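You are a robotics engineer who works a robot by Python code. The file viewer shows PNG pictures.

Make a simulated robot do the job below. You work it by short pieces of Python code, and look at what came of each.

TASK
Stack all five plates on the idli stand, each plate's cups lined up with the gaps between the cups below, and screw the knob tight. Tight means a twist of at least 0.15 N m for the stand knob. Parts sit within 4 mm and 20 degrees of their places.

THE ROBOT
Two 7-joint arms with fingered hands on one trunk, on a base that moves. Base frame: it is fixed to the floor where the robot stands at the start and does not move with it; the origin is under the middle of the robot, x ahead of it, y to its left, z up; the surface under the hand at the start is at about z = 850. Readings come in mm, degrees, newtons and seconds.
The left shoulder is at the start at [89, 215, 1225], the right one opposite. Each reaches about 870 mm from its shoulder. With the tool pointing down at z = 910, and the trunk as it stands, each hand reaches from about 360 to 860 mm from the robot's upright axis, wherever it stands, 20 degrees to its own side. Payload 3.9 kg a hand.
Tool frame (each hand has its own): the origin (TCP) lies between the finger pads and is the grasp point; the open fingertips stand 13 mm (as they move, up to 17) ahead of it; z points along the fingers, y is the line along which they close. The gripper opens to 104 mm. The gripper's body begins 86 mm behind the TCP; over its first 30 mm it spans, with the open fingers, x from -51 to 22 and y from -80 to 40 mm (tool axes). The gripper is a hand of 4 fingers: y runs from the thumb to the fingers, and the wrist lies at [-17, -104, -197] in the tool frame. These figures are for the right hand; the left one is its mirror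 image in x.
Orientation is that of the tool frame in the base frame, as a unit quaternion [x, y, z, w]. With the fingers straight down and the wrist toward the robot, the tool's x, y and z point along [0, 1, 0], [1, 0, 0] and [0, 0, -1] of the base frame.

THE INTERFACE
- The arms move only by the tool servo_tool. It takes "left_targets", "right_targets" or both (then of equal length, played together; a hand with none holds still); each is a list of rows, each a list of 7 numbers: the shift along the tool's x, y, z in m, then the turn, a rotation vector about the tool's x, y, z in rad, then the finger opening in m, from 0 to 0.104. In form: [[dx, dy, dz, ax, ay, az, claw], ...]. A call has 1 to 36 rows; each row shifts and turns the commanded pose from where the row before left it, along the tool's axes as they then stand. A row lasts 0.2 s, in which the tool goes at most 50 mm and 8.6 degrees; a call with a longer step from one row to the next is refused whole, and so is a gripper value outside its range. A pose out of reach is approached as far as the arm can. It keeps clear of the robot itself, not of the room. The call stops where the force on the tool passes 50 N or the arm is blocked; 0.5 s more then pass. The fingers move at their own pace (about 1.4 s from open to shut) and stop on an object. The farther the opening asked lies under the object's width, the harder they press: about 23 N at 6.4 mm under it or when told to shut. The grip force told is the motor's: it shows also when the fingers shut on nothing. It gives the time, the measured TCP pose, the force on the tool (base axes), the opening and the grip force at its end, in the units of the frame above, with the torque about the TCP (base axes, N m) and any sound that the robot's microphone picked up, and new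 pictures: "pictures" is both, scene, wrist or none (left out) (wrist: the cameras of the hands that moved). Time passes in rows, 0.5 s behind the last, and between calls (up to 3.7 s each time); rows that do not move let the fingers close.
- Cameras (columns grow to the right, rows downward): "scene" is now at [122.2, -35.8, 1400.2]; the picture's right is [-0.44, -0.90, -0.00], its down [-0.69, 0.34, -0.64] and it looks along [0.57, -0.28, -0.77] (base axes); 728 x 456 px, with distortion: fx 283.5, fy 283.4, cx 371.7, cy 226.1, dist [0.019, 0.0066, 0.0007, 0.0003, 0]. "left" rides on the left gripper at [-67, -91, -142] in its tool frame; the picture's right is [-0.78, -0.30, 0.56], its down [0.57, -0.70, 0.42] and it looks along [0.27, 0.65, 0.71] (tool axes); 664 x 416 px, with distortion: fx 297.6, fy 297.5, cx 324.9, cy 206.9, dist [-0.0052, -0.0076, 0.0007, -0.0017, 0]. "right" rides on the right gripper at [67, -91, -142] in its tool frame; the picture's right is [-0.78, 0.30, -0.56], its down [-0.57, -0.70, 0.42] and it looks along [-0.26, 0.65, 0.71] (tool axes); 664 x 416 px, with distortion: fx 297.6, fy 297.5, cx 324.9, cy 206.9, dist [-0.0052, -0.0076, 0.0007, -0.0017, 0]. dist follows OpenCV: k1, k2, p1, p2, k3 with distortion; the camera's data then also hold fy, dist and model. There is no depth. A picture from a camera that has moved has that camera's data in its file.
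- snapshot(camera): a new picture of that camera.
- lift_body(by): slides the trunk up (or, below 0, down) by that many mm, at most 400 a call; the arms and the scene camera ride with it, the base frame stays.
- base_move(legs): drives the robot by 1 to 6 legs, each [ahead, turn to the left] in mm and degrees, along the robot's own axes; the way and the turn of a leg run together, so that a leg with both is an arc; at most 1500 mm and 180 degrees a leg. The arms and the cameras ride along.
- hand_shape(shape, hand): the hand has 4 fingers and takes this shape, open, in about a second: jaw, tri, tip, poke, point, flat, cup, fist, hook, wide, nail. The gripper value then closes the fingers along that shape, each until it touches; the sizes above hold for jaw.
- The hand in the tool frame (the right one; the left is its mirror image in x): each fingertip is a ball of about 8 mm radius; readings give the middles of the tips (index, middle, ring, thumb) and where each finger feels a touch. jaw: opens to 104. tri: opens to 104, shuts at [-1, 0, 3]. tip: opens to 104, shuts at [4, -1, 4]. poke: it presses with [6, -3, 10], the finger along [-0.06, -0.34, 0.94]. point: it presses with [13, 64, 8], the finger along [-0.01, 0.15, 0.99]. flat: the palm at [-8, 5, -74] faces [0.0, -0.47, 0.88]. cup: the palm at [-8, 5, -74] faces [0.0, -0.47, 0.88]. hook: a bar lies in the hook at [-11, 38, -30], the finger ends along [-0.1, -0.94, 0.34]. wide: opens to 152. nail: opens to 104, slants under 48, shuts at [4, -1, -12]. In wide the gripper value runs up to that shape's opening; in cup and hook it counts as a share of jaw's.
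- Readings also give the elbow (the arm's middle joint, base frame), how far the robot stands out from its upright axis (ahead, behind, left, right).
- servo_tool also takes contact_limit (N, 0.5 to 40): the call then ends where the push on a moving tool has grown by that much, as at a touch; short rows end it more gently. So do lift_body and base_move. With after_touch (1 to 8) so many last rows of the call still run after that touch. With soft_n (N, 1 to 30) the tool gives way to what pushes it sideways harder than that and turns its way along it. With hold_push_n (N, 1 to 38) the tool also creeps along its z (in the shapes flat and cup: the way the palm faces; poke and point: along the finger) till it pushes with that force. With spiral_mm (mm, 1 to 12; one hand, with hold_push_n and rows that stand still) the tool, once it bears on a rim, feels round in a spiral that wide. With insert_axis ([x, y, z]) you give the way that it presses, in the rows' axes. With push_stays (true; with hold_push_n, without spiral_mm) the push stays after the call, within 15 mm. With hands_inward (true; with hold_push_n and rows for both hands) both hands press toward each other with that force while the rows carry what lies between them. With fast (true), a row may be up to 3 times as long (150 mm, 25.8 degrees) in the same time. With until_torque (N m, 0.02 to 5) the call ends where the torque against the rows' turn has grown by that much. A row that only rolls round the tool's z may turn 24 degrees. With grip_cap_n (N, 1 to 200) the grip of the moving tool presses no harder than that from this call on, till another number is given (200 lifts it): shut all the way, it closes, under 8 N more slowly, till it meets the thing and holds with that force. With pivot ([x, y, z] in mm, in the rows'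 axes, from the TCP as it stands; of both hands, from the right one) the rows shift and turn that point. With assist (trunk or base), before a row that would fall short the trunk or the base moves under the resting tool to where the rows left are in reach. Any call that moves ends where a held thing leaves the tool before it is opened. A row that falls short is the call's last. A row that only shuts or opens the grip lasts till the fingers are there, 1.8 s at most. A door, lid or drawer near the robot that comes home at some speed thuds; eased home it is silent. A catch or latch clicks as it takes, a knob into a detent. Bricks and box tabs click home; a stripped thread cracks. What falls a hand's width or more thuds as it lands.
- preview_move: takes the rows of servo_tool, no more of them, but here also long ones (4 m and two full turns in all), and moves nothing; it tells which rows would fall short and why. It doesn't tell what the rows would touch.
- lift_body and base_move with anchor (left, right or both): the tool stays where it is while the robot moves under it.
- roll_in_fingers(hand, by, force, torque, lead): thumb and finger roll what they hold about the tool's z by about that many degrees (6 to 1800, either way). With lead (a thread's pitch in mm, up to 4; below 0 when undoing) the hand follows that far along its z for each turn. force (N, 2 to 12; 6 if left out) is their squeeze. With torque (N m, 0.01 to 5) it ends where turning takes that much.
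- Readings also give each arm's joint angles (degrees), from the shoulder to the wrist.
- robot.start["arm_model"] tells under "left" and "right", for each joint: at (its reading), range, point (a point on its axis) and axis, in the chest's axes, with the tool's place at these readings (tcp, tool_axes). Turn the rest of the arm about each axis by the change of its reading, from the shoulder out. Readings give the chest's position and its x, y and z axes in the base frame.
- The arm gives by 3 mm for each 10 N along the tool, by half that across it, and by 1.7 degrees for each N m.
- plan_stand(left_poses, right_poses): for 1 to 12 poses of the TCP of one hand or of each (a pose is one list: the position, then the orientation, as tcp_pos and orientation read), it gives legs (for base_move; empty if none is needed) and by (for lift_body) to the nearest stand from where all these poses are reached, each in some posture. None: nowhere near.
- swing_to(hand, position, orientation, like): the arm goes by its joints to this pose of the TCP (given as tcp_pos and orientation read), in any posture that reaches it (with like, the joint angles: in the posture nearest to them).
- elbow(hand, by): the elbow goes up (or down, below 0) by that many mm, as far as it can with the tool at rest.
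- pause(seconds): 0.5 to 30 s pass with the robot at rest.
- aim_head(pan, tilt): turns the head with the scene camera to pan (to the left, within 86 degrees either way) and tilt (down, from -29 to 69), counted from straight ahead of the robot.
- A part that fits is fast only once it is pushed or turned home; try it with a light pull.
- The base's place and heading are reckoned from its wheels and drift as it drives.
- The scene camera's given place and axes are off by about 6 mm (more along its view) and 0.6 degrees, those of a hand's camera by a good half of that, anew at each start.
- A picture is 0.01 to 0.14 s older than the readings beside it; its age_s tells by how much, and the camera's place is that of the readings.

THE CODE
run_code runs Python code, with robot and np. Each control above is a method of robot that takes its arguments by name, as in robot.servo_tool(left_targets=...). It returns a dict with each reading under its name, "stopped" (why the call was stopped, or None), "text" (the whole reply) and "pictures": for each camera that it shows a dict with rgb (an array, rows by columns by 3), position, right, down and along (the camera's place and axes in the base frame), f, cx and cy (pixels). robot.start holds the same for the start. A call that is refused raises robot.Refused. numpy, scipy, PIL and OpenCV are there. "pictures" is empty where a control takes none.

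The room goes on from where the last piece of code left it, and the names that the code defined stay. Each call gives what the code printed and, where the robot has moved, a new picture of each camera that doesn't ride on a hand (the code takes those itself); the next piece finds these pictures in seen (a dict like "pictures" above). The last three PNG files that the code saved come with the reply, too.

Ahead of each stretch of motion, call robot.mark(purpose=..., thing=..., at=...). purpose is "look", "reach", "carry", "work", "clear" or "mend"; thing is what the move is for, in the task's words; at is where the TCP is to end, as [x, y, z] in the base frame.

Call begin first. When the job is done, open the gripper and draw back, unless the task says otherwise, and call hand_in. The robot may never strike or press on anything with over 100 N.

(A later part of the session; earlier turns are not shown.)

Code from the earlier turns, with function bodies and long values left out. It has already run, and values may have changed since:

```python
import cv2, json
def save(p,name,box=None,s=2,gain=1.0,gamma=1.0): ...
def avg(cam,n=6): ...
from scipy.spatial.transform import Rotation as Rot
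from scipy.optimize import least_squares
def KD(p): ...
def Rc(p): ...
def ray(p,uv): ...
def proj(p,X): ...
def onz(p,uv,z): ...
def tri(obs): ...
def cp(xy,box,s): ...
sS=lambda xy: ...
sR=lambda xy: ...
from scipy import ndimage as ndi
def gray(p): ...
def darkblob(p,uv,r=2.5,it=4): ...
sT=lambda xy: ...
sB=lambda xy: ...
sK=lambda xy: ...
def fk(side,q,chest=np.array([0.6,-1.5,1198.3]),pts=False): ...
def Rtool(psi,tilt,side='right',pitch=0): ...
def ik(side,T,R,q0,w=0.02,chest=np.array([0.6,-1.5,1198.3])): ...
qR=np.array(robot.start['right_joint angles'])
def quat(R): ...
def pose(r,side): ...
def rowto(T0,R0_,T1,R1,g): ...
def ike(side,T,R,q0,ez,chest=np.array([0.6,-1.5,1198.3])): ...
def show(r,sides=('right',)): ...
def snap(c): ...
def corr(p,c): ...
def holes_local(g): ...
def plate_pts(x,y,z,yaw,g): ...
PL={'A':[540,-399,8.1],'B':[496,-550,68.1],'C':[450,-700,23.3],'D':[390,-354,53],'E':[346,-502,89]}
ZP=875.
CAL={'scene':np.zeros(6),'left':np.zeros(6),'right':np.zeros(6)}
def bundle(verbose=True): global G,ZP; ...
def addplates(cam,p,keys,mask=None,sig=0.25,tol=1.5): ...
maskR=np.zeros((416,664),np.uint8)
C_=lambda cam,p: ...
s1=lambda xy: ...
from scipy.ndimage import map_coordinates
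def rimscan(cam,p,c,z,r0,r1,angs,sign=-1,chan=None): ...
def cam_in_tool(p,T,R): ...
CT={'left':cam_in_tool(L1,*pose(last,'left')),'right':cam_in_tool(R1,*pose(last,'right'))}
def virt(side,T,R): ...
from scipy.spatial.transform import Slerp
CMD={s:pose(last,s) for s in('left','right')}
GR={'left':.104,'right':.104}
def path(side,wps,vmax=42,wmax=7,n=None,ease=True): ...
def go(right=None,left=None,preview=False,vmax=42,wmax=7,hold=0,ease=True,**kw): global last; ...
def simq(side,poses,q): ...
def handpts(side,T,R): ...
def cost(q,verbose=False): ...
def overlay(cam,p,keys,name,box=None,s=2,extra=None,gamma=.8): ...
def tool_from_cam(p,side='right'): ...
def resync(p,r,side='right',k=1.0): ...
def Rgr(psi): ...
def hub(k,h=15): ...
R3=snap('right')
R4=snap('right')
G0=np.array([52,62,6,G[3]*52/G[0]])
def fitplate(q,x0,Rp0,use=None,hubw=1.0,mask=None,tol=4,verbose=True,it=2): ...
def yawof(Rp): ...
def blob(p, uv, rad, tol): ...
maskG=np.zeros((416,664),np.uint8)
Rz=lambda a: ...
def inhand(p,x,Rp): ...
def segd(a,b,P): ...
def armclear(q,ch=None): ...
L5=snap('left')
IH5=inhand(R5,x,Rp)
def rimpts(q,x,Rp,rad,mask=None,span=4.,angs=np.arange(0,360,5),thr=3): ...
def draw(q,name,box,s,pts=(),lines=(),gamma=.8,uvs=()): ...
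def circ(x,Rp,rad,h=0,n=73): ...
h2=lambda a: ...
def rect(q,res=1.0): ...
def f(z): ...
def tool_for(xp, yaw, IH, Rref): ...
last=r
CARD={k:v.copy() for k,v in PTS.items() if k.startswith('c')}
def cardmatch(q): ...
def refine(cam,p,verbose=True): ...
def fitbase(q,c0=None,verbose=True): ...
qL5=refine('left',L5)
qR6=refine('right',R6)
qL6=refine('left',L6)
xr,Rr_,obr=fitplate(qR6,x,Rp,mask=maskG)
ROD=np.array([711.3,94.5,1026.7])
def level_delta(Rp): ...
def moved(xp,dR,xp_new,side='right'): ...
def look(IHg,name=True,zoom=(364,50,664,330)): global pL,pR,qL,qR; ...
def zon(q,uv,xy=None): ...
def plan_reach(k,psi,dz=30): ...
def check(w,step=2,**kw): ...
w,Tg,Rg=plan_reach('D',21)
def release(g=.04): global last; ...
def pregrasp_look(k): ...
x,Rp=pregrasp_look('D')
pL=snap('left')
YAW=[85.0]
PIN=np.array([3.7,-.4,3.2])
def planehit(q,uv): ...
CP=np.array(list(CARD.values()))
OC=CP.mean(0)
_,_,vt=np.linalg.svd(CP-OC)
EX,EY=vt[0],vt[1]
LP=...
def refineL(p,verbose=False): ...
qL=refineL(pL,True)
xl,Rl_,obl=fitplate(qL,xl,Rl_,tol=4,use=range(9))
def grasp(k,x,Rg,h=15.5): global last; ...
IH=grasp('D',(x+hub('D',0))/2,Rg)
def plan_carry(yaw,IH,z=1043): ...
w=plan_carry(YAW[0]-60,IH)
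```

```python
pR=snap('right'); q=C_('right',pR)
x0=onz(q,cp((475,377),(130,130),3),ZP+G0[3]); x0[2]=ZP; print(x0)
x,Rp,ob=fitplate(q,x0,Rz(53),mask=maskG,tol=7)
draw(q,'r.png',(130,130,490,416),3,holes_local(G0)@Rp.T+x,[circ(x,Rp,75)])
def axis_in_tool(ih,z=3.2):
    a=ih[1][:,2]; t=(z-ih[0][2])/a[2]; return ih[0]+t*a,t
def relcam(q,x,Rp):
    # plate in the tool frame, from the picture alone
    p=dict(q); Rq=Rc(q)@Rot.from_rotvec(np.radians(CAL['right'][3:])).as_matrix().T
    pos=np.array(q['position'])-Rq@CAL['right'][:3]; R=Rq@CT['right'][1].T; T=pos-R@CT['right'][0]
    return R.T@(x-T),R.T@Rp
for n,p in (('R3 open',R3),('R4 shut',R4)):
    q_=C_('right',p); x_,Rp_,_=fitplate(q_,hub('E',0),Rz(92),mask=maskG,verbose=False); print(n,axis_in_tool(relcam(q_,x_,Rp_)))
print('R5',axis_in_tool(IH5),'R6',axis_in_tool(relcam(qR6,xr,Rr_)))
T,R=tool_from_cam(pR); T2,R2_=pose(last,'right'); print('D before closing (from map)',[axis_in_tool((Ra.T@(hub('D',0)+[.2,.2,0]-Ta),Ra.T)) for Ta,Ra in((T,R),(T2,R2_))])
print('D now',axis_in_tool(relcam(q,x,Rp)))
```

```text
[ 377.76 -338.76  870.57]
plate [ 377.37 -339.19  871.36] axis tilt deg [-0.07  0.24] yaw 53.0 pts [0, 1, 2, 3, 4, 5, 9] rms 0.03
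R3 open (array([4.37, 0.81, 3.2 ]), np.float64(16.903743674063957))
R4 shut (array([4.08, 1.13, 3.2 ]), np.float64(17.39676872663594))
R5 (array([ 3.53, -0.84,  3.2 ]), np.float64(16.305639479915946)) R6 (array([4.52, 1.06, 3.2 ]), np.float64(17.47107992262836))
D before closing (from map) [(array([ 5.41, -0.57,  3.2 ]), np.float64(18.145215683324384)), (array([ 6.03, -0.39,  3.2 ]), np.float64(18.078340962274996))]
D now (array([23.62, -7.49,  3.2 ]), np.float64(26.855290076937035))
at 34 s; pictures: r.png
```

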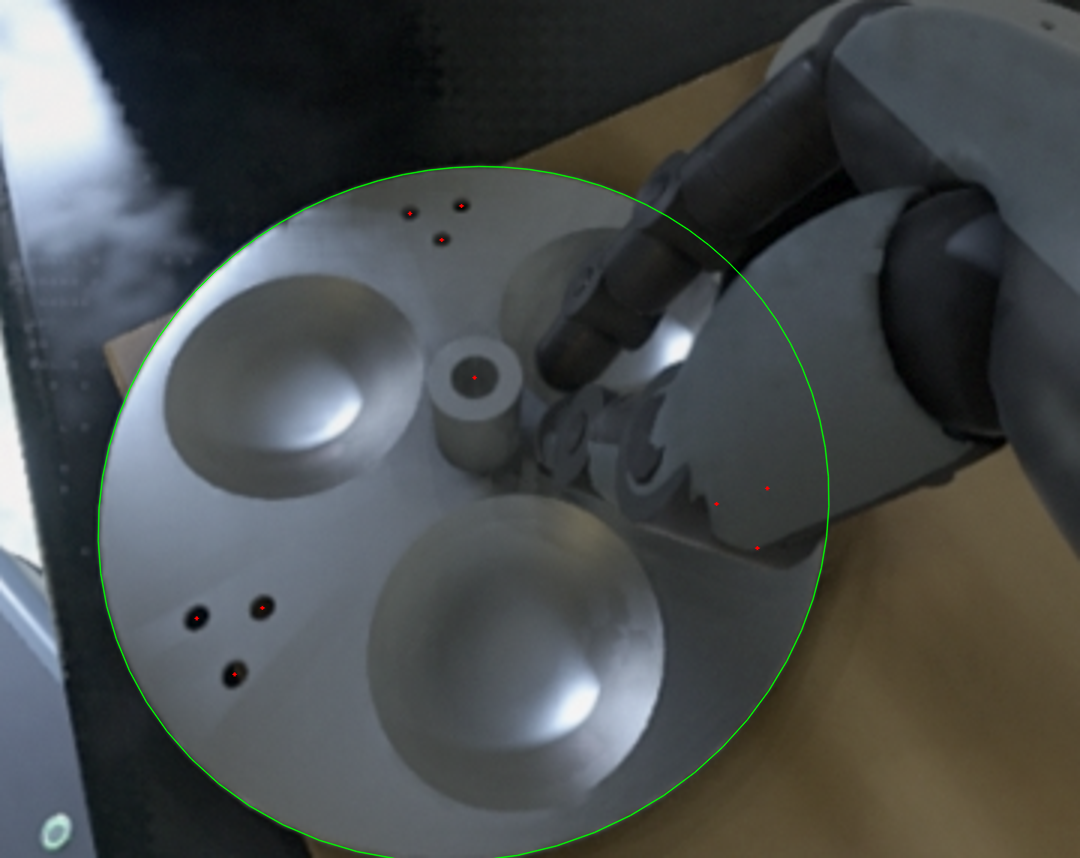

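```python
PIN=np.array([3.6,0.7,3.2]); HG=16.5
def centre_err(q,x,Rp):
    ih=relcam(q,x,Rp); R=CMD['right'][1]
    d=R@(ih[0]-PIN)+np.array([0,0,HG])   # shift of the hand needed, base axes
    a,t=axis_in_tool(ih); print('axis in tool',a,'height',round(t,1),'shift needed',d)
    return d,a,t
CMD['right']=pose(last,'right')
d,a,t=centre_err(q,x,Rp); PL['D']=[x[0],x[1],53.]
T,R=CMD['right']
robot.mark(purpose='mend',thing='second plate',at=[float(a) for a in (T+d).round()])
GR['right']=.038
rows,ps=path('right',[(T+d,R,.038)],vmax=10)
r=robot.servo_tool(right_targets=[[0,0,0,0,0,0,.038]]+rows,pictures='none'); last=r; CMD['right']=ps[-1]; print(pose(r,'right')[0]-ps[-1][0]); show(r)
def hublook(k):
    pR=snap('right'); q=C_('right',pR)
    x,Rp,ob=fitplate(q,hub(k,0),Rz(PL[k][2]),mask=maskG,tol=6)
    draw(q,'r.png',(130,130,490,416),3,holes_local(G0)@Rp.T+x,[circ(x,Rp,75)])
    return centre_err(q,x,Rp)
d,a,t=hublook('D')
```

```text
axis in tool [23.62 -7.49  3.2 ] height 26.9 shift needed [-13.21  13.44   0.15]
[-0.09  1.16 -1.05]
t 40.4 stopped None
  right tcp_pos [378.4, -343.2, 887.5]
  right orientation [0.554, 0.791, 0.118, -0.231]
  right force [0.0, 0.0, 0.2]
  right moment [0.0, -0.03, 0.02]
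  right grip_width 33.4
  right grasp_force 0.0
  right fingertips [[8.8, 26.5, 5.0], [-10.8, -2.8, -46.0], [-30.5, -7.2, -54.1], [0.5, -27.2, 3.4]]
  right joint angles [-15.8, 90.5, -19.8, 112.3, 127.2, -30.5, -27.3]
  right elbow [66.3, -512.0, 1285.8]
  right joints allow a turn about the tool's z of : [10.0, -170.0]
  robot x, y, heading : [-2.5, 0.3, 0.2]
  chest position : [-0.8, 0.3, 1297.3]
plate [ 376.59 -337.76  870.67] axis tilt deg [-0.07  0.24] yaw 53.1 pts [0, 1, 2, 3, 4, 5, 9] rms 0.02
axis in tool [3.62 1.54 3.2 ] height 16.6 shift needed [ 0.79  0.27 -0.16]
at 40 s; pictures: scene, r.png
```

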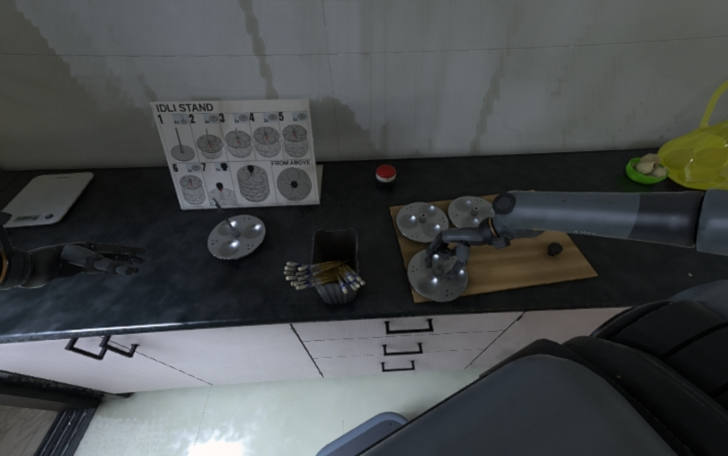

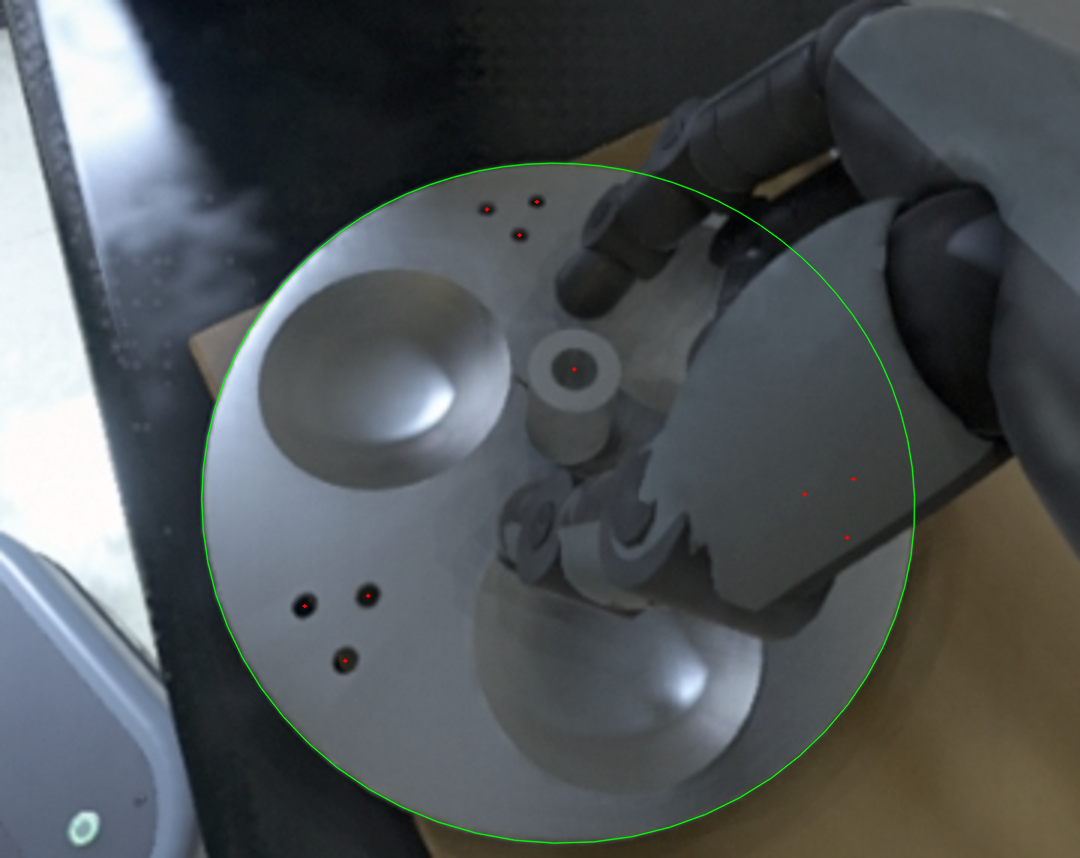

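```python
def close(k,cap=7.5):
    global last
    r=robot.servo_tool(right_targets=[[0,0,0,0,0,0,0.]],grip_cap_n=cap,pictures='none'); last=r; GR['right']=0.; show(r)
    pR=snap('right'); q=C_('right',pR); x,Rp,ob=fitplate(q,hub(k,0),Rz(PL[k][2]+1),mask=maskG,tol=7); ih=relcam(q,x,Rp); print('axis in tool',axis_in_tool(ih))
    draw(q,'r.png',(130,130,490,416),3,holes_local(G0)@Rp.T+x,[circ(x,Rp,75)])
    return ih
IH=close('D')
```

```text
t 41.9 stopped None
  right tcp_pos [378.4, -343.4, 887.4]
  right orientation [0.554, 0.791, 0.118, -0.231]
  right force [-0.2, 0.1, 0.0]
  right moment [0.0, 0.03, -0.01]
  right grip_width 10.4
  right grasp_force 7.5
  right fingertips [[8.3, 14.0, 5.3], [-11.7, -2.5, -50.1], [-30.2, -7.2, -58.3], [-0.5, -13.7, 2.8]]
  right joint angles [-15.8, 90.5, -19.9, 112.3, 127.2, -30.5, -27.3]
  right elbow [66.3, -512.0, 1285.8]
  left_mean force : [0.13, 0.02, -0.1]
  right_mean force : [-0.02, 0.01, 0.27]
  right_touch : [[7.4, 7.9, 4.9], None, None, [0.6, -8.6, 2.9]]
  right joints allow a turn about the tool's z of : [10.0, -170.0]
  robot x, y, heading : [-2.5, 0.3, 0.2]
  chest position : [-0.8, 0.2, 1297.4]
plate [ 374.71 -345.16  882.37] axis tilt deg [-8.58  8.78] yaw 51.8 pts [1, 2, 3, 4, 5, 7, 9] rms 1.09
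axis in tool (array([-3.  , -2.74,  3.2 ]), np.float64(1.9311683201778187))
at 42 s; pictures: scene, r.png
```

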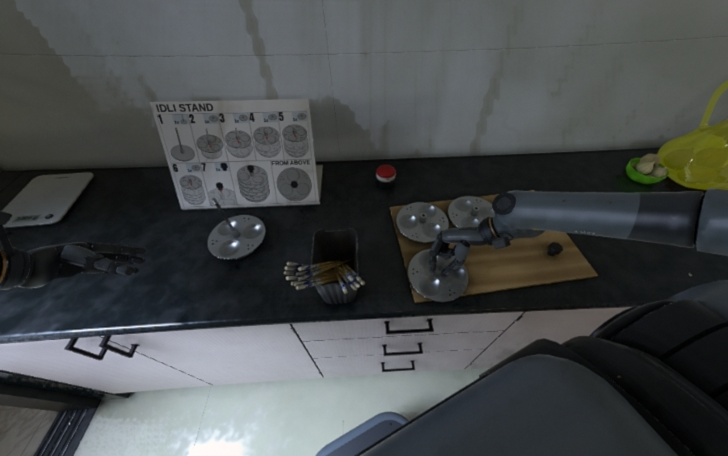

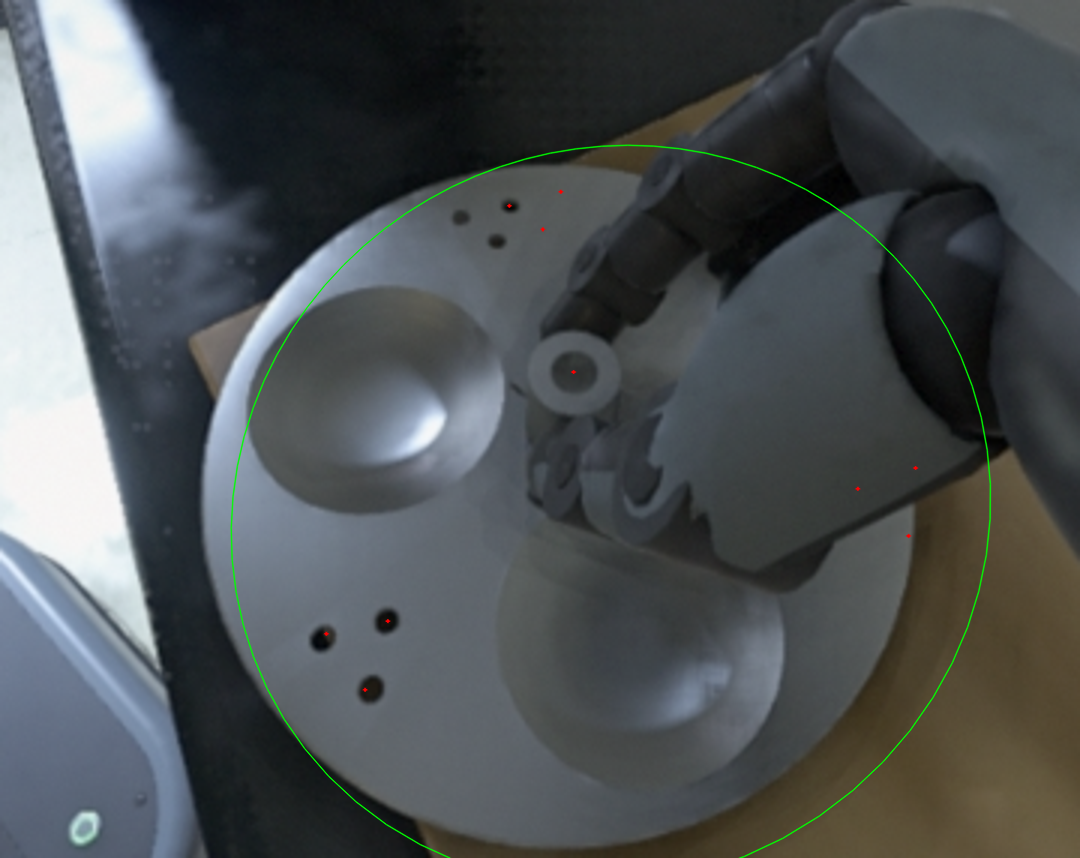

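```python
RRIM=74.8
def fit2(qs,x0,Rp0,masks,yawspan=20,verbose=True,usehub=True,hw=None,prior=None):
    """joint fit in one or more pictures: holes, bore, rim"""
    HL=holes_local(G0); x=np.array(x0,float); Rp=Rp0; hw=hw or [1]*len(qs)
    q=qs[0]; g=gray(q); sc=q['f']/((x-q['position'])@q['along']); s_=max(1,1.3*sc)
    dog=np.abs(ndi.gaussian_filter(g,s_)-ndi.gaussian_filter(g,2*s_))
    if masks[0] is not None: dog=dog*(1-masks[0])
    best=(-1,)
    for a in np.arange(-yawspan,yawspan+.1,1.):
        for dx in np.arange(-3,3.1,1):
            for dy in np.arange(-3,3.1,1):
                uv=proj(q,HL[:9]@(Rp@Rz(a)).T+x+[dx,dy,0]); v=np.sqrt(map_coordinates(dog,[uv[:,1],uv[:,0]],order=1)).sum()
                if v>best[0]: best=(v,a,dx,dy)
    Rp=Rp@Rz(best[1]); x=x+[best[2],best[3],0]
    for it,(tol,span) in enumerate(((4,4),(2,2),(1.5,1.5))):
        D=[]
        for q,mask,w in zip(qs,masks,hw):
            X=HL@Rp.T+x; pr=proj(q,X); ob=[]; g=gray(q)
            for i in range(10 if usehub else 9):
                uv=pr[i]
                if not(7<uv[0]<g.shape[1]-8 and 7<uv[1]<g.shape[0]-8) or (mask is not None and mask[int(uv[1]),int(uv[0])]): continue
                rad=(2.2 if i<9 else 4.5)*q['f']/((X[i]-q['position'])@q['along'])+.8; b=blob(q,uv,rad,tol)
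                if b is not None:
                    dark=map_coordinates(g,[[b[1]],[b[0]]],order=1)[0]<.8*np.median(g[int(b[1])-8:int(b[1])+9,int(b[0])-8:int(b[0])+9])
                    ob.append((i,b,1 if i==9 else w*(1 if dark else .25)))
            rm=rimpts(q,x,Rp,RRIM,mask,span=span,angs=np.arange(0,360,6))
            c=np.array(q['position'])-x
            rm=[o for o in rm if (Rp@[np.cos(o[0]),np.sin(o[0]),0])@c-RRIM<10]  # far side only: a clean outline
            D.append((q,ob,rm))
        def f(p):
            Rn=Rot.from_rotvec(p[3:]).as_matrix()@Rp; res=[]
            for q,ob,rm in D:
                if ob: res.append(((proj(q,HL[[o[0] for o in ob]]@Rn.T+p[:3])-np.array([o[1] for o in ob]))*np.array([o[2] for o in ob])[:,None]).ravel())
                if rm:
                    t=np.array([o[0] for o in rm]); P=np.c_[RRIM*np.cos(t),RRIM*np.sin(t),0*t]@Rn.T+p[:3]
                    res.append(.4*((proj(q,P)-np.array([o[1] for o in rm]))*np.array([o[2] for o in rm])).sum(1))
            return np.concatenate(res)
        s=least_squares(f,np.r_[x,0,0,0],loss='cauchy',f_scale=.5 if it==0 else .2,x_scale=[1,1,1,.02,.02,.02]); x=s.x[:3];Rp=Rot.from_rotvec(s.x[3:]).as_matrix()@Rp
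    if verbose: print('plate',x,'tilt',np.degrees(Rp[:2,2]),'yaw',round(yawof(Rp),1),'n',[(len(o),len(m)) for _,o,m in D],'med',np.median(np.abs(s.fun)).round(2))
    return x,Rp
for n,q_,x0_,y0 in (('R3',C_('right',R3),hub('E',0),90),('R4',C_('right',R4),hub('E',0),90),('R6',qR6,xr,84)):
    print(n); fitplate(q_,x0_,Rz(y0+(4 if n=='R4' else 0)),mask=maskG); fit2([q_],x0_,Rz(y0),[maskG])
fit2([qR6,qL6],xr,Rz(84),[maskG,None],hw=[1,.3])
pR=snap('right'); q=C_('right',pR); x,Rp=fit2([q],hub('D',0),Rz(53),[maskG]); IH=relcam(q,x,Rp); print(axis_in_tool(IH))
draw(q,'r.png',(130,130,490,416),3,holes_local(G0)@Rp.T+x,[circ(x,Rp,75)])
CMD['right']=pose(last,'right'); resync(pR,last)
w=plan_carry(YAW[0]-60,IH); check(w)
```

```text
R3
plate [ 345.53 -502.97  870.14] axis tilt deg [0.08 0.15] yaw 89.9 pts [0, 1, 2, 3, 4, 5, 9] rms 0.06
plate [ 345.56 -502.98  870.05] tilt [0.12 0.09] yaw 89.9 n [(7, 39)] med 0.05
R4
plate [ 345.57 -503.64  870.45] axis tilt deg [0.42 0.1 ] yaw 94.0 pts [0, 1, 2, 3, 4, 5, 9] rms 0.04
plate [ 345.6  -503.67  870.55] tilt [0.11 0.12] yaw 94.0 n [(7, 39)] med 0.04
R6
plate [ 712.24   95.69 1041.22] axis tilt deg [-0.14  0.67] yaw 84.2 pts [0, 1, 2, 3, 4, 5, 9] rms 0.11
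plate [ 712.38   95.69 1040.92] tilt [-0.02  0.65] yaw 84.2 n [(7, 41)] med 0.05
plate [ 712.58   95.79 1040.37] tilt [-0.12  0.41] yaw 84.3 n [(7, 41), (10, 34)] med 0.11
plate [ 375.95 -338.39  870.93] tilt [-0.07  0.25] yaw 59.3 n [(7, 40)] med 0.05
(array([3.4 , 0.81, 3.2 ]), np.float64(16.251235570336014))
resync [-0.76  0.29  0.46] [-0.04  0.    0.05]  cam-read [-1.52  0.58  0.92]
heading -13.1
18 every row is in reach
right fingertips at the last pose, as now bent (base frame): [[725.0, 96.0, 1063.0], [702.0, 56.0, 1103.0], [693.0, 37.0, 1100.0], [696.0, 94.0, 1063.0]]
[ 378. -343.  903.] [-18.  93. -17. 114. 130. -30. -27.] 0.0 [  67. -514. 1302.] 354
[ 393. -333.  961.] [-25. 108.  -8. 118. 148. -25. -30.] 0.0 [  89. -503. 1374.] 352
[ 448. -288. 1015.] [-11. 106. -12. 127. 116. -22.  11.] 0.0 [  93. -505. 1367.] 324
[ 505. -240. 1049.] [  9.  91. -23. 128.  83. -35.  46.] 0.0 [ 114. -512. 1296.] 302
[ 566. -189. 1076.] [ 26.  75. -32. 123.  65. -49.  63.] 0.0 [ 175. -491. 1236.] 292
[ 616. -131. 1085.] [ 38.  61. -40. 115.  53. -58.  75.] 0.0 [ 238. -448. 1202.] 270
[ 652.  -60. 1084.] [ 47.  48. -47. 106.  44. -62.  81.] 0.0 [ 291. -391. 1186.] 239
[ 683.   18. 1082.] [ 56.  34. -53.  93.  38. -64.  87.] 0.0 [ 331. -324. 1185.] 210
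[ 706.   79. 1073.] [ 62.  23. -56.  79.  35. -62.  90.] 0.0 [ 351. -263. 1191.] 189
[ 710.   90. 1064.] [ 62.  21. -57.  76.  35. -61.  90.] 0.0 [ 353. -250. 1191.] 183
at 42 s; pictures: scene, r.png
```

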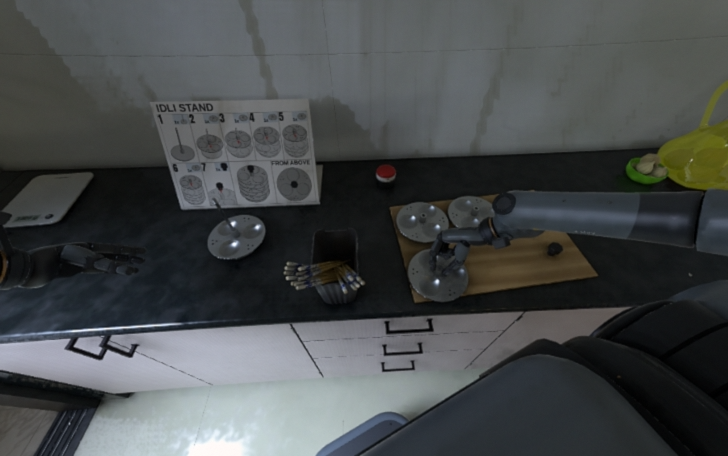

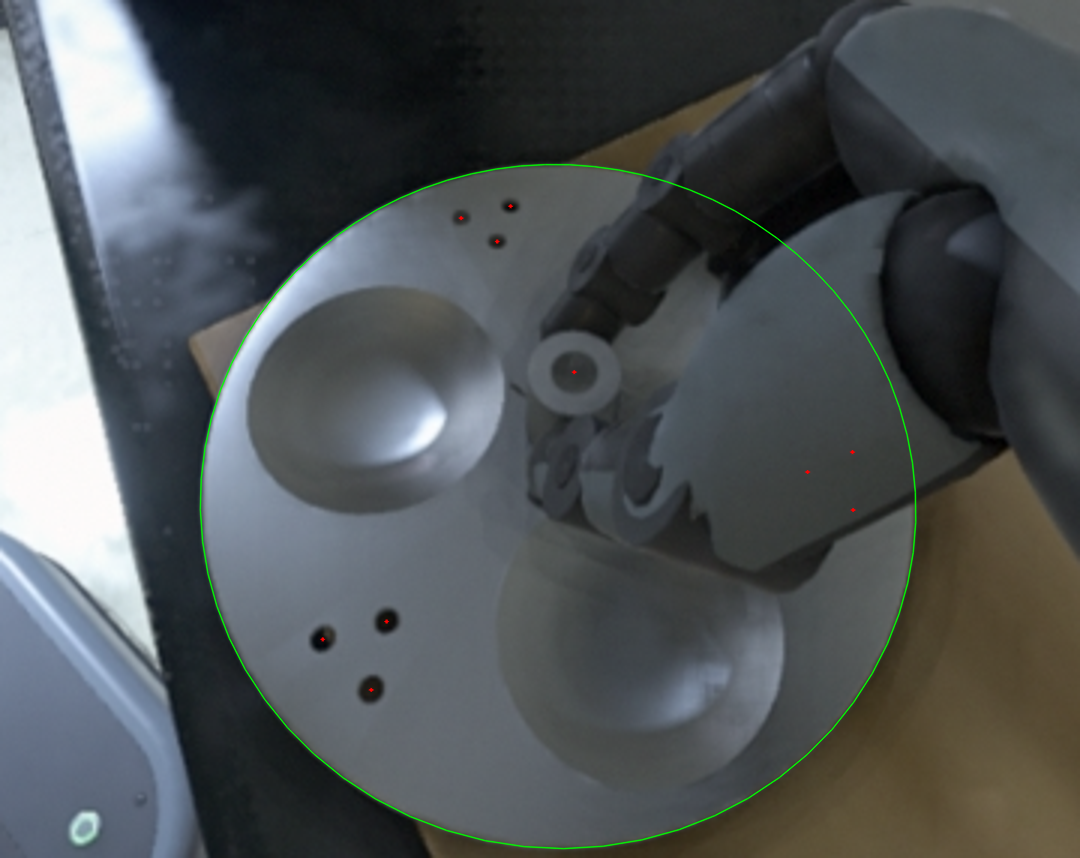

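```python
def plan_carry(yaw,IH,z=1041):
    T,R=CMD['right']; Th,Rh=tool_for([ROD[0],ROD[1],z],yaw,IH,Rgr(-10))
    print('heading',np.degrees(np.arctan2(Rh[1,1],Rh[0,1])).round(1))
    S=Slerp([0,1],Rot.from_matrix(np.array([R,Rh]))); M=lambda t:S(t).as_matrix()
    A=np.array([620,-140,1085.]); mid=.6*T+.4*A+[25,-15,0]; mid[2]=1030
    return [(T+[1,0,35],R,0),(mid,M(.35),0),(A,M(.8),0),(Th+[-10,-28,22],Rh,0),(Th+[0,0,2],Rh,0)]
w=plan_carry(YAW[0]-60,IH); go(right=w,preview=True)
robot.mark(purpose='carry',thing='second plate',at=[float(a) for a in (w[-1][0]-[0,0,134]).round()])
r=go(right=w)
def hover_look(IHg):
    global pR,pL,qR,qL
    pR=snap('right');pL=snap('left'); qR=refine('right',pR); qL=refineL(pL,True)
    T,R=tool_from_cam(pR)
    xr,Rr=fit2([qR],T+R@IHg[0],R@IHg[1],[maskG]); ih=relcam(qR,xr,Rr); print('axis in tool',axis_in_tool(ih))
    xj,Rj=fit2([qR,qL],xr,Rr,[maskG,None],yawspan=0,hw=[1,.3])
    xl,Rl=fit2([qL],xr,Rr,[None],yawspan=0,hw=[.5])
    draw(qR,'r.png',(130,130,490,416),3,holes_local(G0)@Rr.T+xr,[circ(xr,Rr,75)])
    draw(qL,'l.png',(364,50,664,330),4,np.vstack([holes_local(G0)@Rj.T+xj,ROD]),[circ(xj,Rj,75),np.array([ROD,ROD-[0,0,150]])])
    return (xr+xj)/2,Rot.from_matrix(np.array([Rr,Rj])).mean().as_matrix(),ih
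xp,Rp,IH=hover_look(IH); print(xp-ROD)
```

```text
heading -13.1
18 every row is in reach
right fingertips at the last pose, as now bent (base frame): [[725.0, 96.0, 1059.0], [702.0, 56.0, 1099.0], [693.0, 38.0, 1096.0], [696.0, 94.0, 1059.0]]
right meas-cmd [ 0.35 -0.94 -0.57] [-0.06 -0.23  0.18]
t 46.1 stopped None
  right tcp_pos [709.9, 89.3, 1059.8]
  right orientation [0.761, 0.595, 0.183, -0.186]
  right force [0.1, -0.6, -1.4]
  right moment [-0.02, 0.0, 0.0]
  right grip_width 11.1
  right grasp_force 7.6
  right fingertips [[7.5, 12.8, 3.8], [-10.9, -2.4, -57.5], [-30.3, -3.2, -63.9], [0.2, -14.6, 3.0]]
  right joint angles [62.6, 21.5, -58.4, 76.3, 35.3, -60.1, 90.9]
  right elbow [351.9, -254.4, 1189.1]
  right_touch : [[7.0, 7.8, 3.1], None, None, [0.7, -8.4, 3.4]]
  right joints allow a turn about the tool's z of : [60.0, -50.0]
  robot x, y, heading : [-2.5, 0.3, 0.2]
  chest position : [1.2, -0.2, 1296.7]
right card pts 13 corr [-0.84  0.14 -1.43  0.03 -0.06  0.03] rms px 0.28
left pts 12 [ 0.17 -0.03 -0.15  0.   -0.03  0.01] 0.1
plate [ 710.49   93.97 1043.05] tilt [-0.51 -0.3 ] yaw 32.2 n [(6, 39)] med 0.04
axis in tool (array([3.03, 0.75, 3.2 ]), np.float64(16.347154996829367))
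plate [ 710.68   94.1  1042.18] tilt [-0.83 -0.6 ] yaw 32.2 n [(6, 40), (9, 32)] med 0.1
plate [ 710.34   95.81 1042.49] tilt [-0.74 -0.27] yaw 32.0 n [(8, 32)] med 0.05
[-0.71 -0.47 15.92]
at 46 s; pictures: scene, r.png, l.png
```

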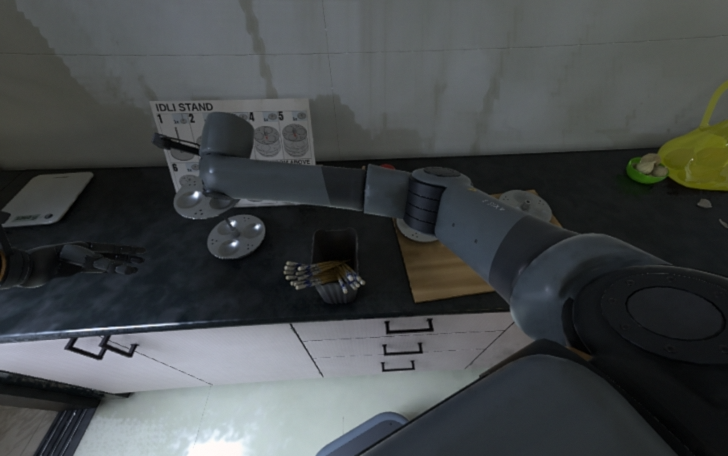

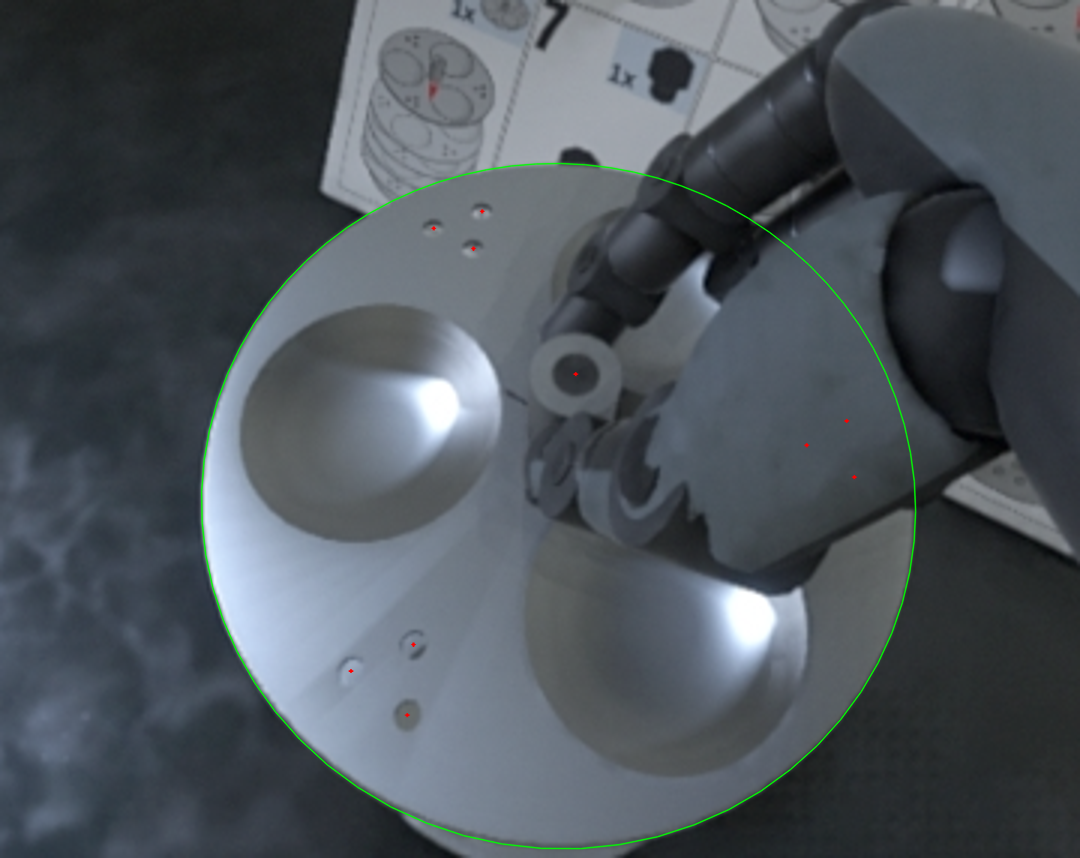

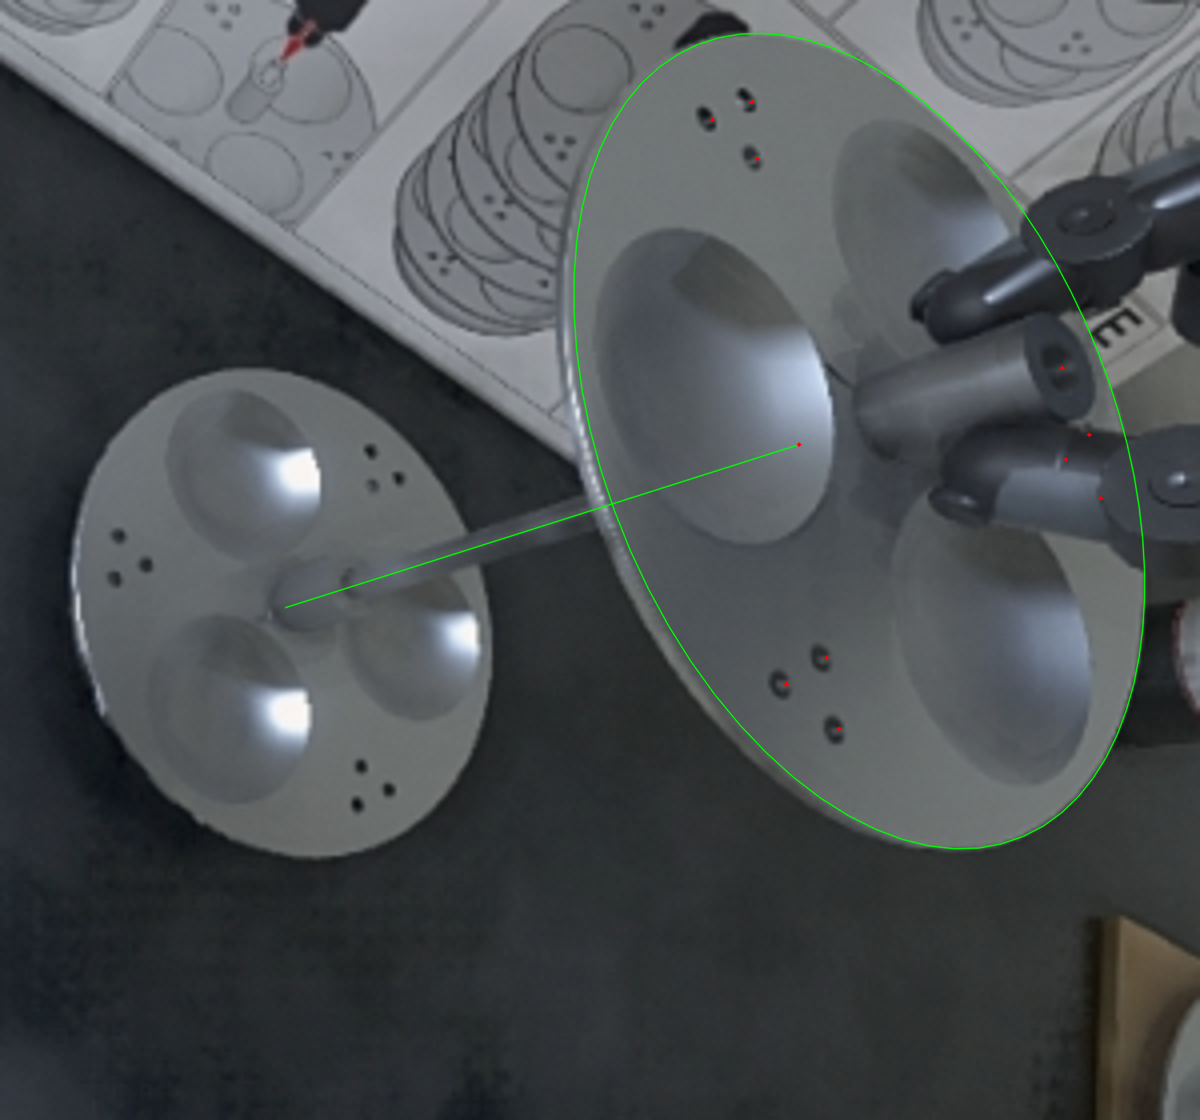

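```python
def thread(xp,Rp,yaw,zseat,ff=1.3,limit=3.5,over=5):
    global last
    dR=level_delta(Rp); dy=(yaw-yawof(Rp)+60)%120-60; L=1012-zseat
    a=moved(xp,dR,[ROD[0],ROD[1],1034]); b=moved(xp,dR,[ROD[0],ROD[1],1014])
    f=ff*max(L,0)/125
    c=moved(xp,Rz(dy)@dR,[ROD[0],ROD[1]+f,zseat+8]); d=moved(xp,Rz(dy)@dR,[ROD[0],ROD[1]+f,zseat-over])
    rows=[];c0=CMD['right']
    for tgt,v in ((a,5),(b,5),(c,20),(d,4.5)):
        if tgt is c and zseat+8>1010: continue
        rr,ps=path('right',[(*tgt,0.)],vmax=v,wmax=4,ease=False); rows+=rr; CMD['right']=ps[-1]
    print('rows',len(rows),'yaw fix',round(dy,1))
    r=robot.servo_tool(right_targets=rows,contact_limit=limit,pictures='none'); last=r
    print('meas-end',pose(r,'right')[0]-d[0]); show(r)
    if r['stopped']: CMD['right']=pose(r,'right')
    return r
def seated_look(IH):
    global pR,pL,qR,qL
    pR=snap('right');pL=snap('left'); qR=C_('right',pR); qL=refineL(pL)
    T,R=tool_from_cam(pR); mk=maskG.copy(); mk[:250,300:345]=1
    xr,Rr=fit2([qR],T+R@IH[0],R@IH[1],[mk],usehub=False)
    xl,Rl=fit2([qL],xr,Rr,[None],yawspan=3,usehub=False)
    draw(qR,'r.png',(130,130,490,416),3,holes_local(G0)@Rr.T+xr,[circ(xr,Rr,75)])
    draw(qL,'l.png',(364,50,664,330),4,np.vstack([holes_local(G0)@Rl.T+xl,ROD]),[circ(xl,Rl,75)])
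    return xr,Rr,xl,Rl
r=thread(xp+[0,.7,0],Rp,25,909.3)
out=seated_look(IH)
```

```text
rows 14 yaw fix -7.2
meas-end [ 0.37 -0.55  4.2 ]
t 52.5 stopped stopped in row 14 (right hand): the force on the tool changed by as much as was asked; the commanded pose now lies on the row's line, as far along as the tool got
  right tcp_pos [710.3, 90.8, 926.3]
  right orientation [0.798, 0.544, 0.188, -0.177]
  right force [0.1, 1.2, -1.0]
  right moment [0.0, 0.0, 0.01]
  right grip_width 11.7
  right grasp_force 7.3
  right fingertips [[7.9, 11.8, 3.5], [-10.9, -2.4, -57.5], [-30.3, -3.2, -63.9], [0.2, -14.6, 3.0]]
  right joint angles [55.0, 11.7, -64.1, 59.4, 21.6, -49.3, 101.6]
  right elbow [329.1, -216.3, 1144.7]
  right_touch : [[6.7, 7.1, 4.0], None, None, [1.2, -9.5, 2.5]]
  right joints allow a turn about the tool's z of : [40.0, -80.0]
  robot x, y, heading : [-2.5, 0.3, 0.2]
  chest position : [-0.3, -0.3, 1296.4]
  stopped in row 14 (right hand) : the force on the tool changed by as much as was asked; the commanded pose now lies on the row's line, as far along as the tool got
plate [711.26  94.04 907.7 ] tilt [0.03 0.32] yaw 27.3 n [(6, 35)] med 0.04
plate [710.92  96.14 909.43] tilt [ 0.01 -0.03] yaw 27.1 n [(8, 32)] med 0.04
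at 52 s; pictures: scene, r.png, l.png
```

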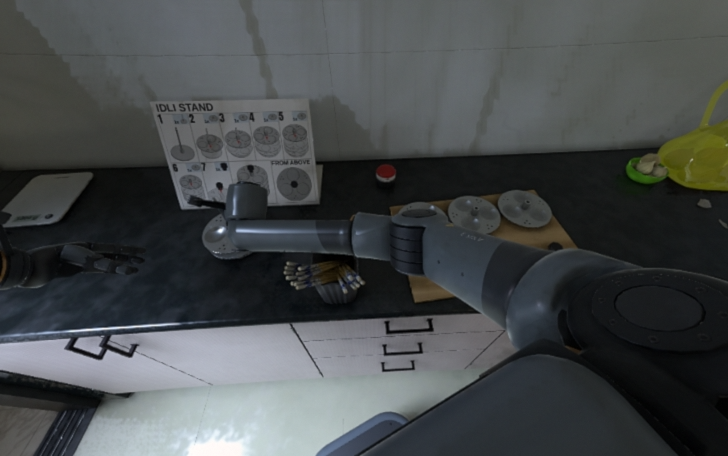

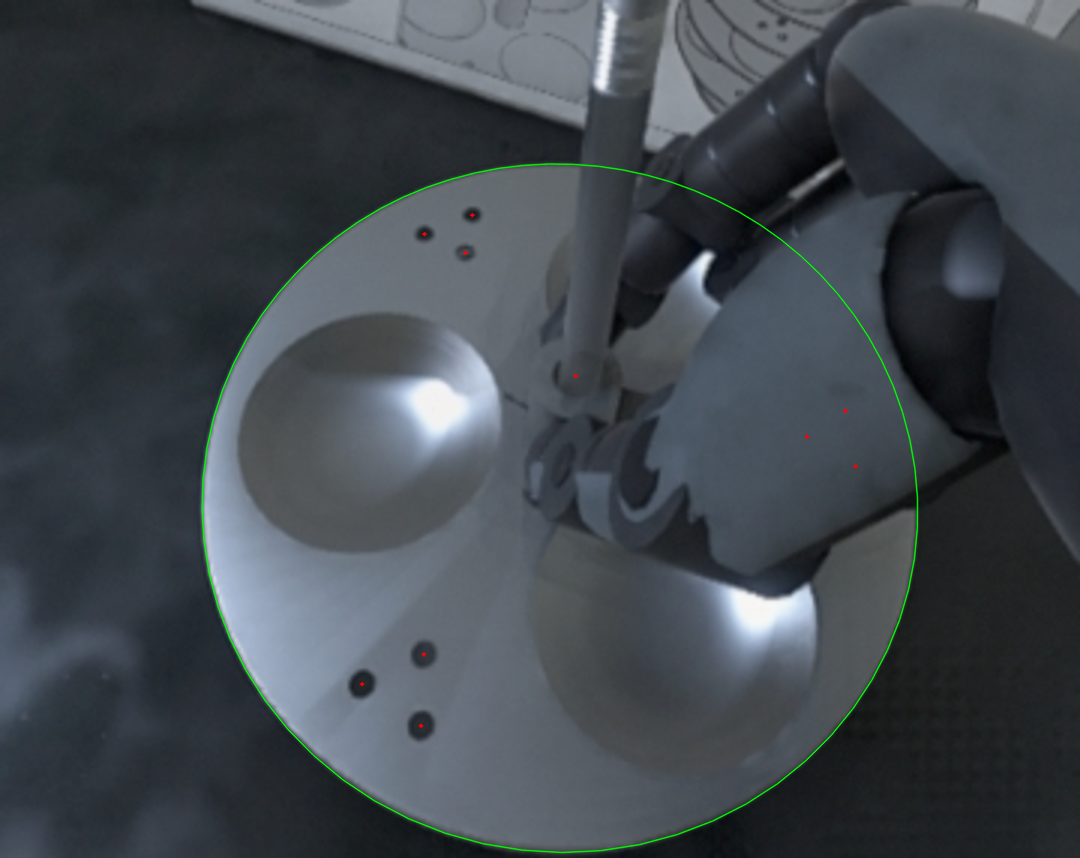

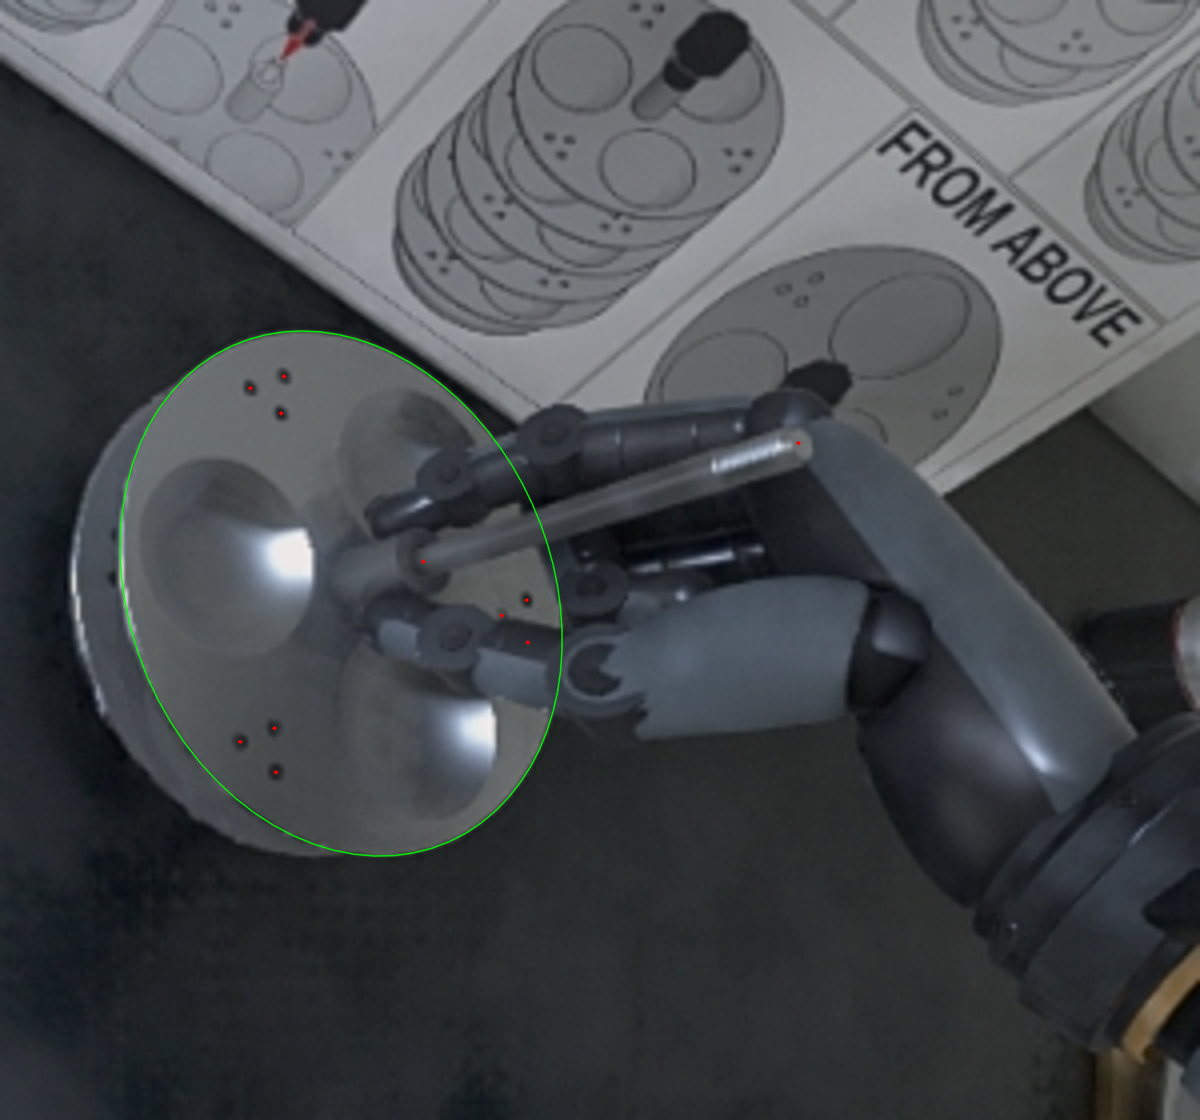

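```python
YAW.append(27.2)
def plan_reach(k,psi):
    T,R=CMD['right']; Rg=Rgr(psi); Tg=hub(k,HG+.5)-Rg@PIN
    S=Slerp([0,1],Rot.from_matrix(np.array([R,Rg])))
    side=-R[:,0].copy(); side[2]=0; side/=np.linalg.norm(side)
    w=[(T+33*side+[0,0,36],R,.04),(np.array([655,-80,max(1040,T[2]+65)]),S(.12).as_matrix(),.04)]
    mid=.35*w[1][0]+.65*Tg; mid[2]=1020; mid[0]+=15
    w+=[(mid,S(.7).as_matrix(),.04),(Tg+[2,4,45],Rg,.04),(Tg,Rg,.038)]
    return w,Tg,Rg
GR['right']=.04
w,Tg,Rg=plan_reach('B',-18); check(w,step=3,vmax=46)
```

```text
21 every row is in reach
right fingertips at the last pose, as now bent (base frame): [[507.0, -548.0, 891.0], [482.0, -589.0, 935.0], [474.0, -607.0, 932.0], [479.0, -546.0, 889.0]]
[707.  83. 938.] [ 54.  14. -63.  64.  22. -51. 101.] 0.0 [ 328. -228. 1143.] 100
[ 678.    0. 1009.] [ 49.  33. -56.  91.  27. -62.  98.] 0.0 [ 312. -324. 1152.] 164
[ 647. -109. 1040.] [ 40.  51. -48. 108.  35. -61.  92.] 0.0 [ 260. -413. 1171.] 220
[ 614. -227. 1035.] [ 27.  70. -39. 115.  46. -50.  84.] 0.0 [ 186. -479. 1211.] 273
[ 579. -346. 1025.] [ 14.  88. -32. 114.  64. -32.  71.] 0.0 [ 125. -510. 1282.] 346
[ 534. -464. 1000.] [ -1.  98. -24. 104. 104. -22.  32.] 0.0 [  96. -512. 1326.] 404
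[ 495. -549.  932.] [ -8.  84. -13.  85. 117. -32.   1.] 0.0 [  78. -512. 1257.] 406
[ 493. -553.  889.] [ -4.  77. -16.  79. 115. -33.  -3.] 0.0 [  86. -504. 1222.] 405
at 52 s; pictures: scene
```

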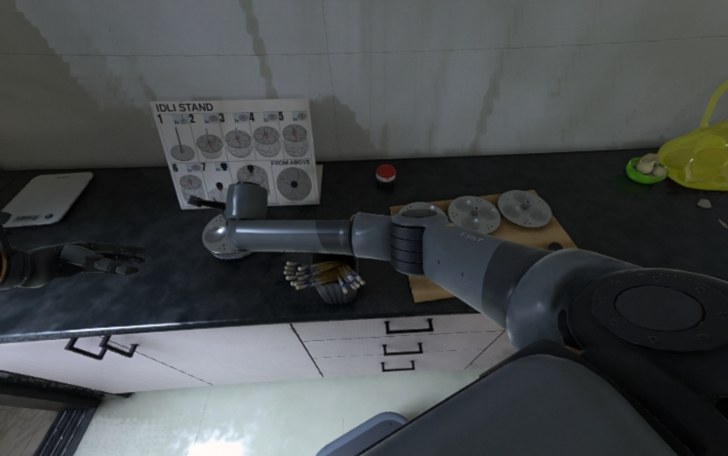

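```python
def hublook(k):
    pR=snap('right'); q=C_('right',pR)
    x,Rp=fit2([q],hub(k,0),Rz(PL[k][2]),[maskG],yawspan=5)
    draw(q,'r.png',(130,130,490,416),3,holes_local(G0)@Rp.T+x,[circ(x,Rp,75)])
    d,a,t=centre_err(q,x,Rp); e=.866*(a[0]-3.6)*.97-.24*(a[1]-.8); print('sideways error',round(e,2))
    return d,a,t,e
def stack_look(z,yaw):
    global qL
    pL=snap('left');qL=refineL(pL); xl,Rl=fit2([qL],[ROD[0],ROD[1]+.5,z],Rz(yaw),[None],yawspan=15,usehub=False)
    draw(qL,'l.png',(364,80,664,310),4,np.vstack([holes_local(G0)@Rl.T+xl,ROD]),[circ(xl,Rl,75),circ(ROD,np.eye(3),2.8)])
    return xl,Rl
robot.mark(purpose='clear',thing='second plate',at=[float(a) for a in w[0][0].round()])
release()
robot.mark(purpose='reach',thing='third plate',at=[float(a) for a in Tg.round()])
r=go(right=w,vmax=46)
d,a,t,e=hublook('B'); xl,Rl=stack_look(909.4,27)
```

```text
released None 39.2 [0.0, -0.6, -0.4]
right meas-cmd [ 0.6  -0.55  2.41] [-0.05  0.06 -0.14]
t 58.6 stopped None
  right tcp_pos [493.9, -553.5, 891.0]
  right orientation [0.787, 0.559, 0.189, -0.179]
  right force [-0.6, 0.4, -1.1]
  right moment [0.02, -0.04, 0.02]
  right grip_width 37.4
  right grasp_force 0.0
  right fingertips [[9.4, 25.2, 3.7], [-11.0, -3.8, -46.3], [-30.7, -6.8, -54.7], [0.3, -28.4, 2.3]]
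  right joint angles [-3.2, 79.2, -19.1, 79.0, 118.3, -31.7, -4.2]
  right elbow [89.7, -506.1, 1231.8]
  right joints allow a turn about the tool's z of : [10.0, -50.0]
  robot x, y, heading : [-2.5, 0.3, 0.2]
  chest position : [-0.3, -0.6, 1296.3]
plate [ 493.64 -547.94  871.07] tilt [0.21 0.02] yaw 68.0 n [(7, 39)] med 0.04
axis in tool [ 4.01 -0.03  3.2 ] height 19.2 shift needed [-0.59  0.58 -2.43]
sideways error 0.55
plate [711.1   96.1  909.37] tilt [ 0.   -0.04] yaw 28.2 n [(9, 36)] med 0.03
at 59 s; pictures: scene, r.png, l.png
```

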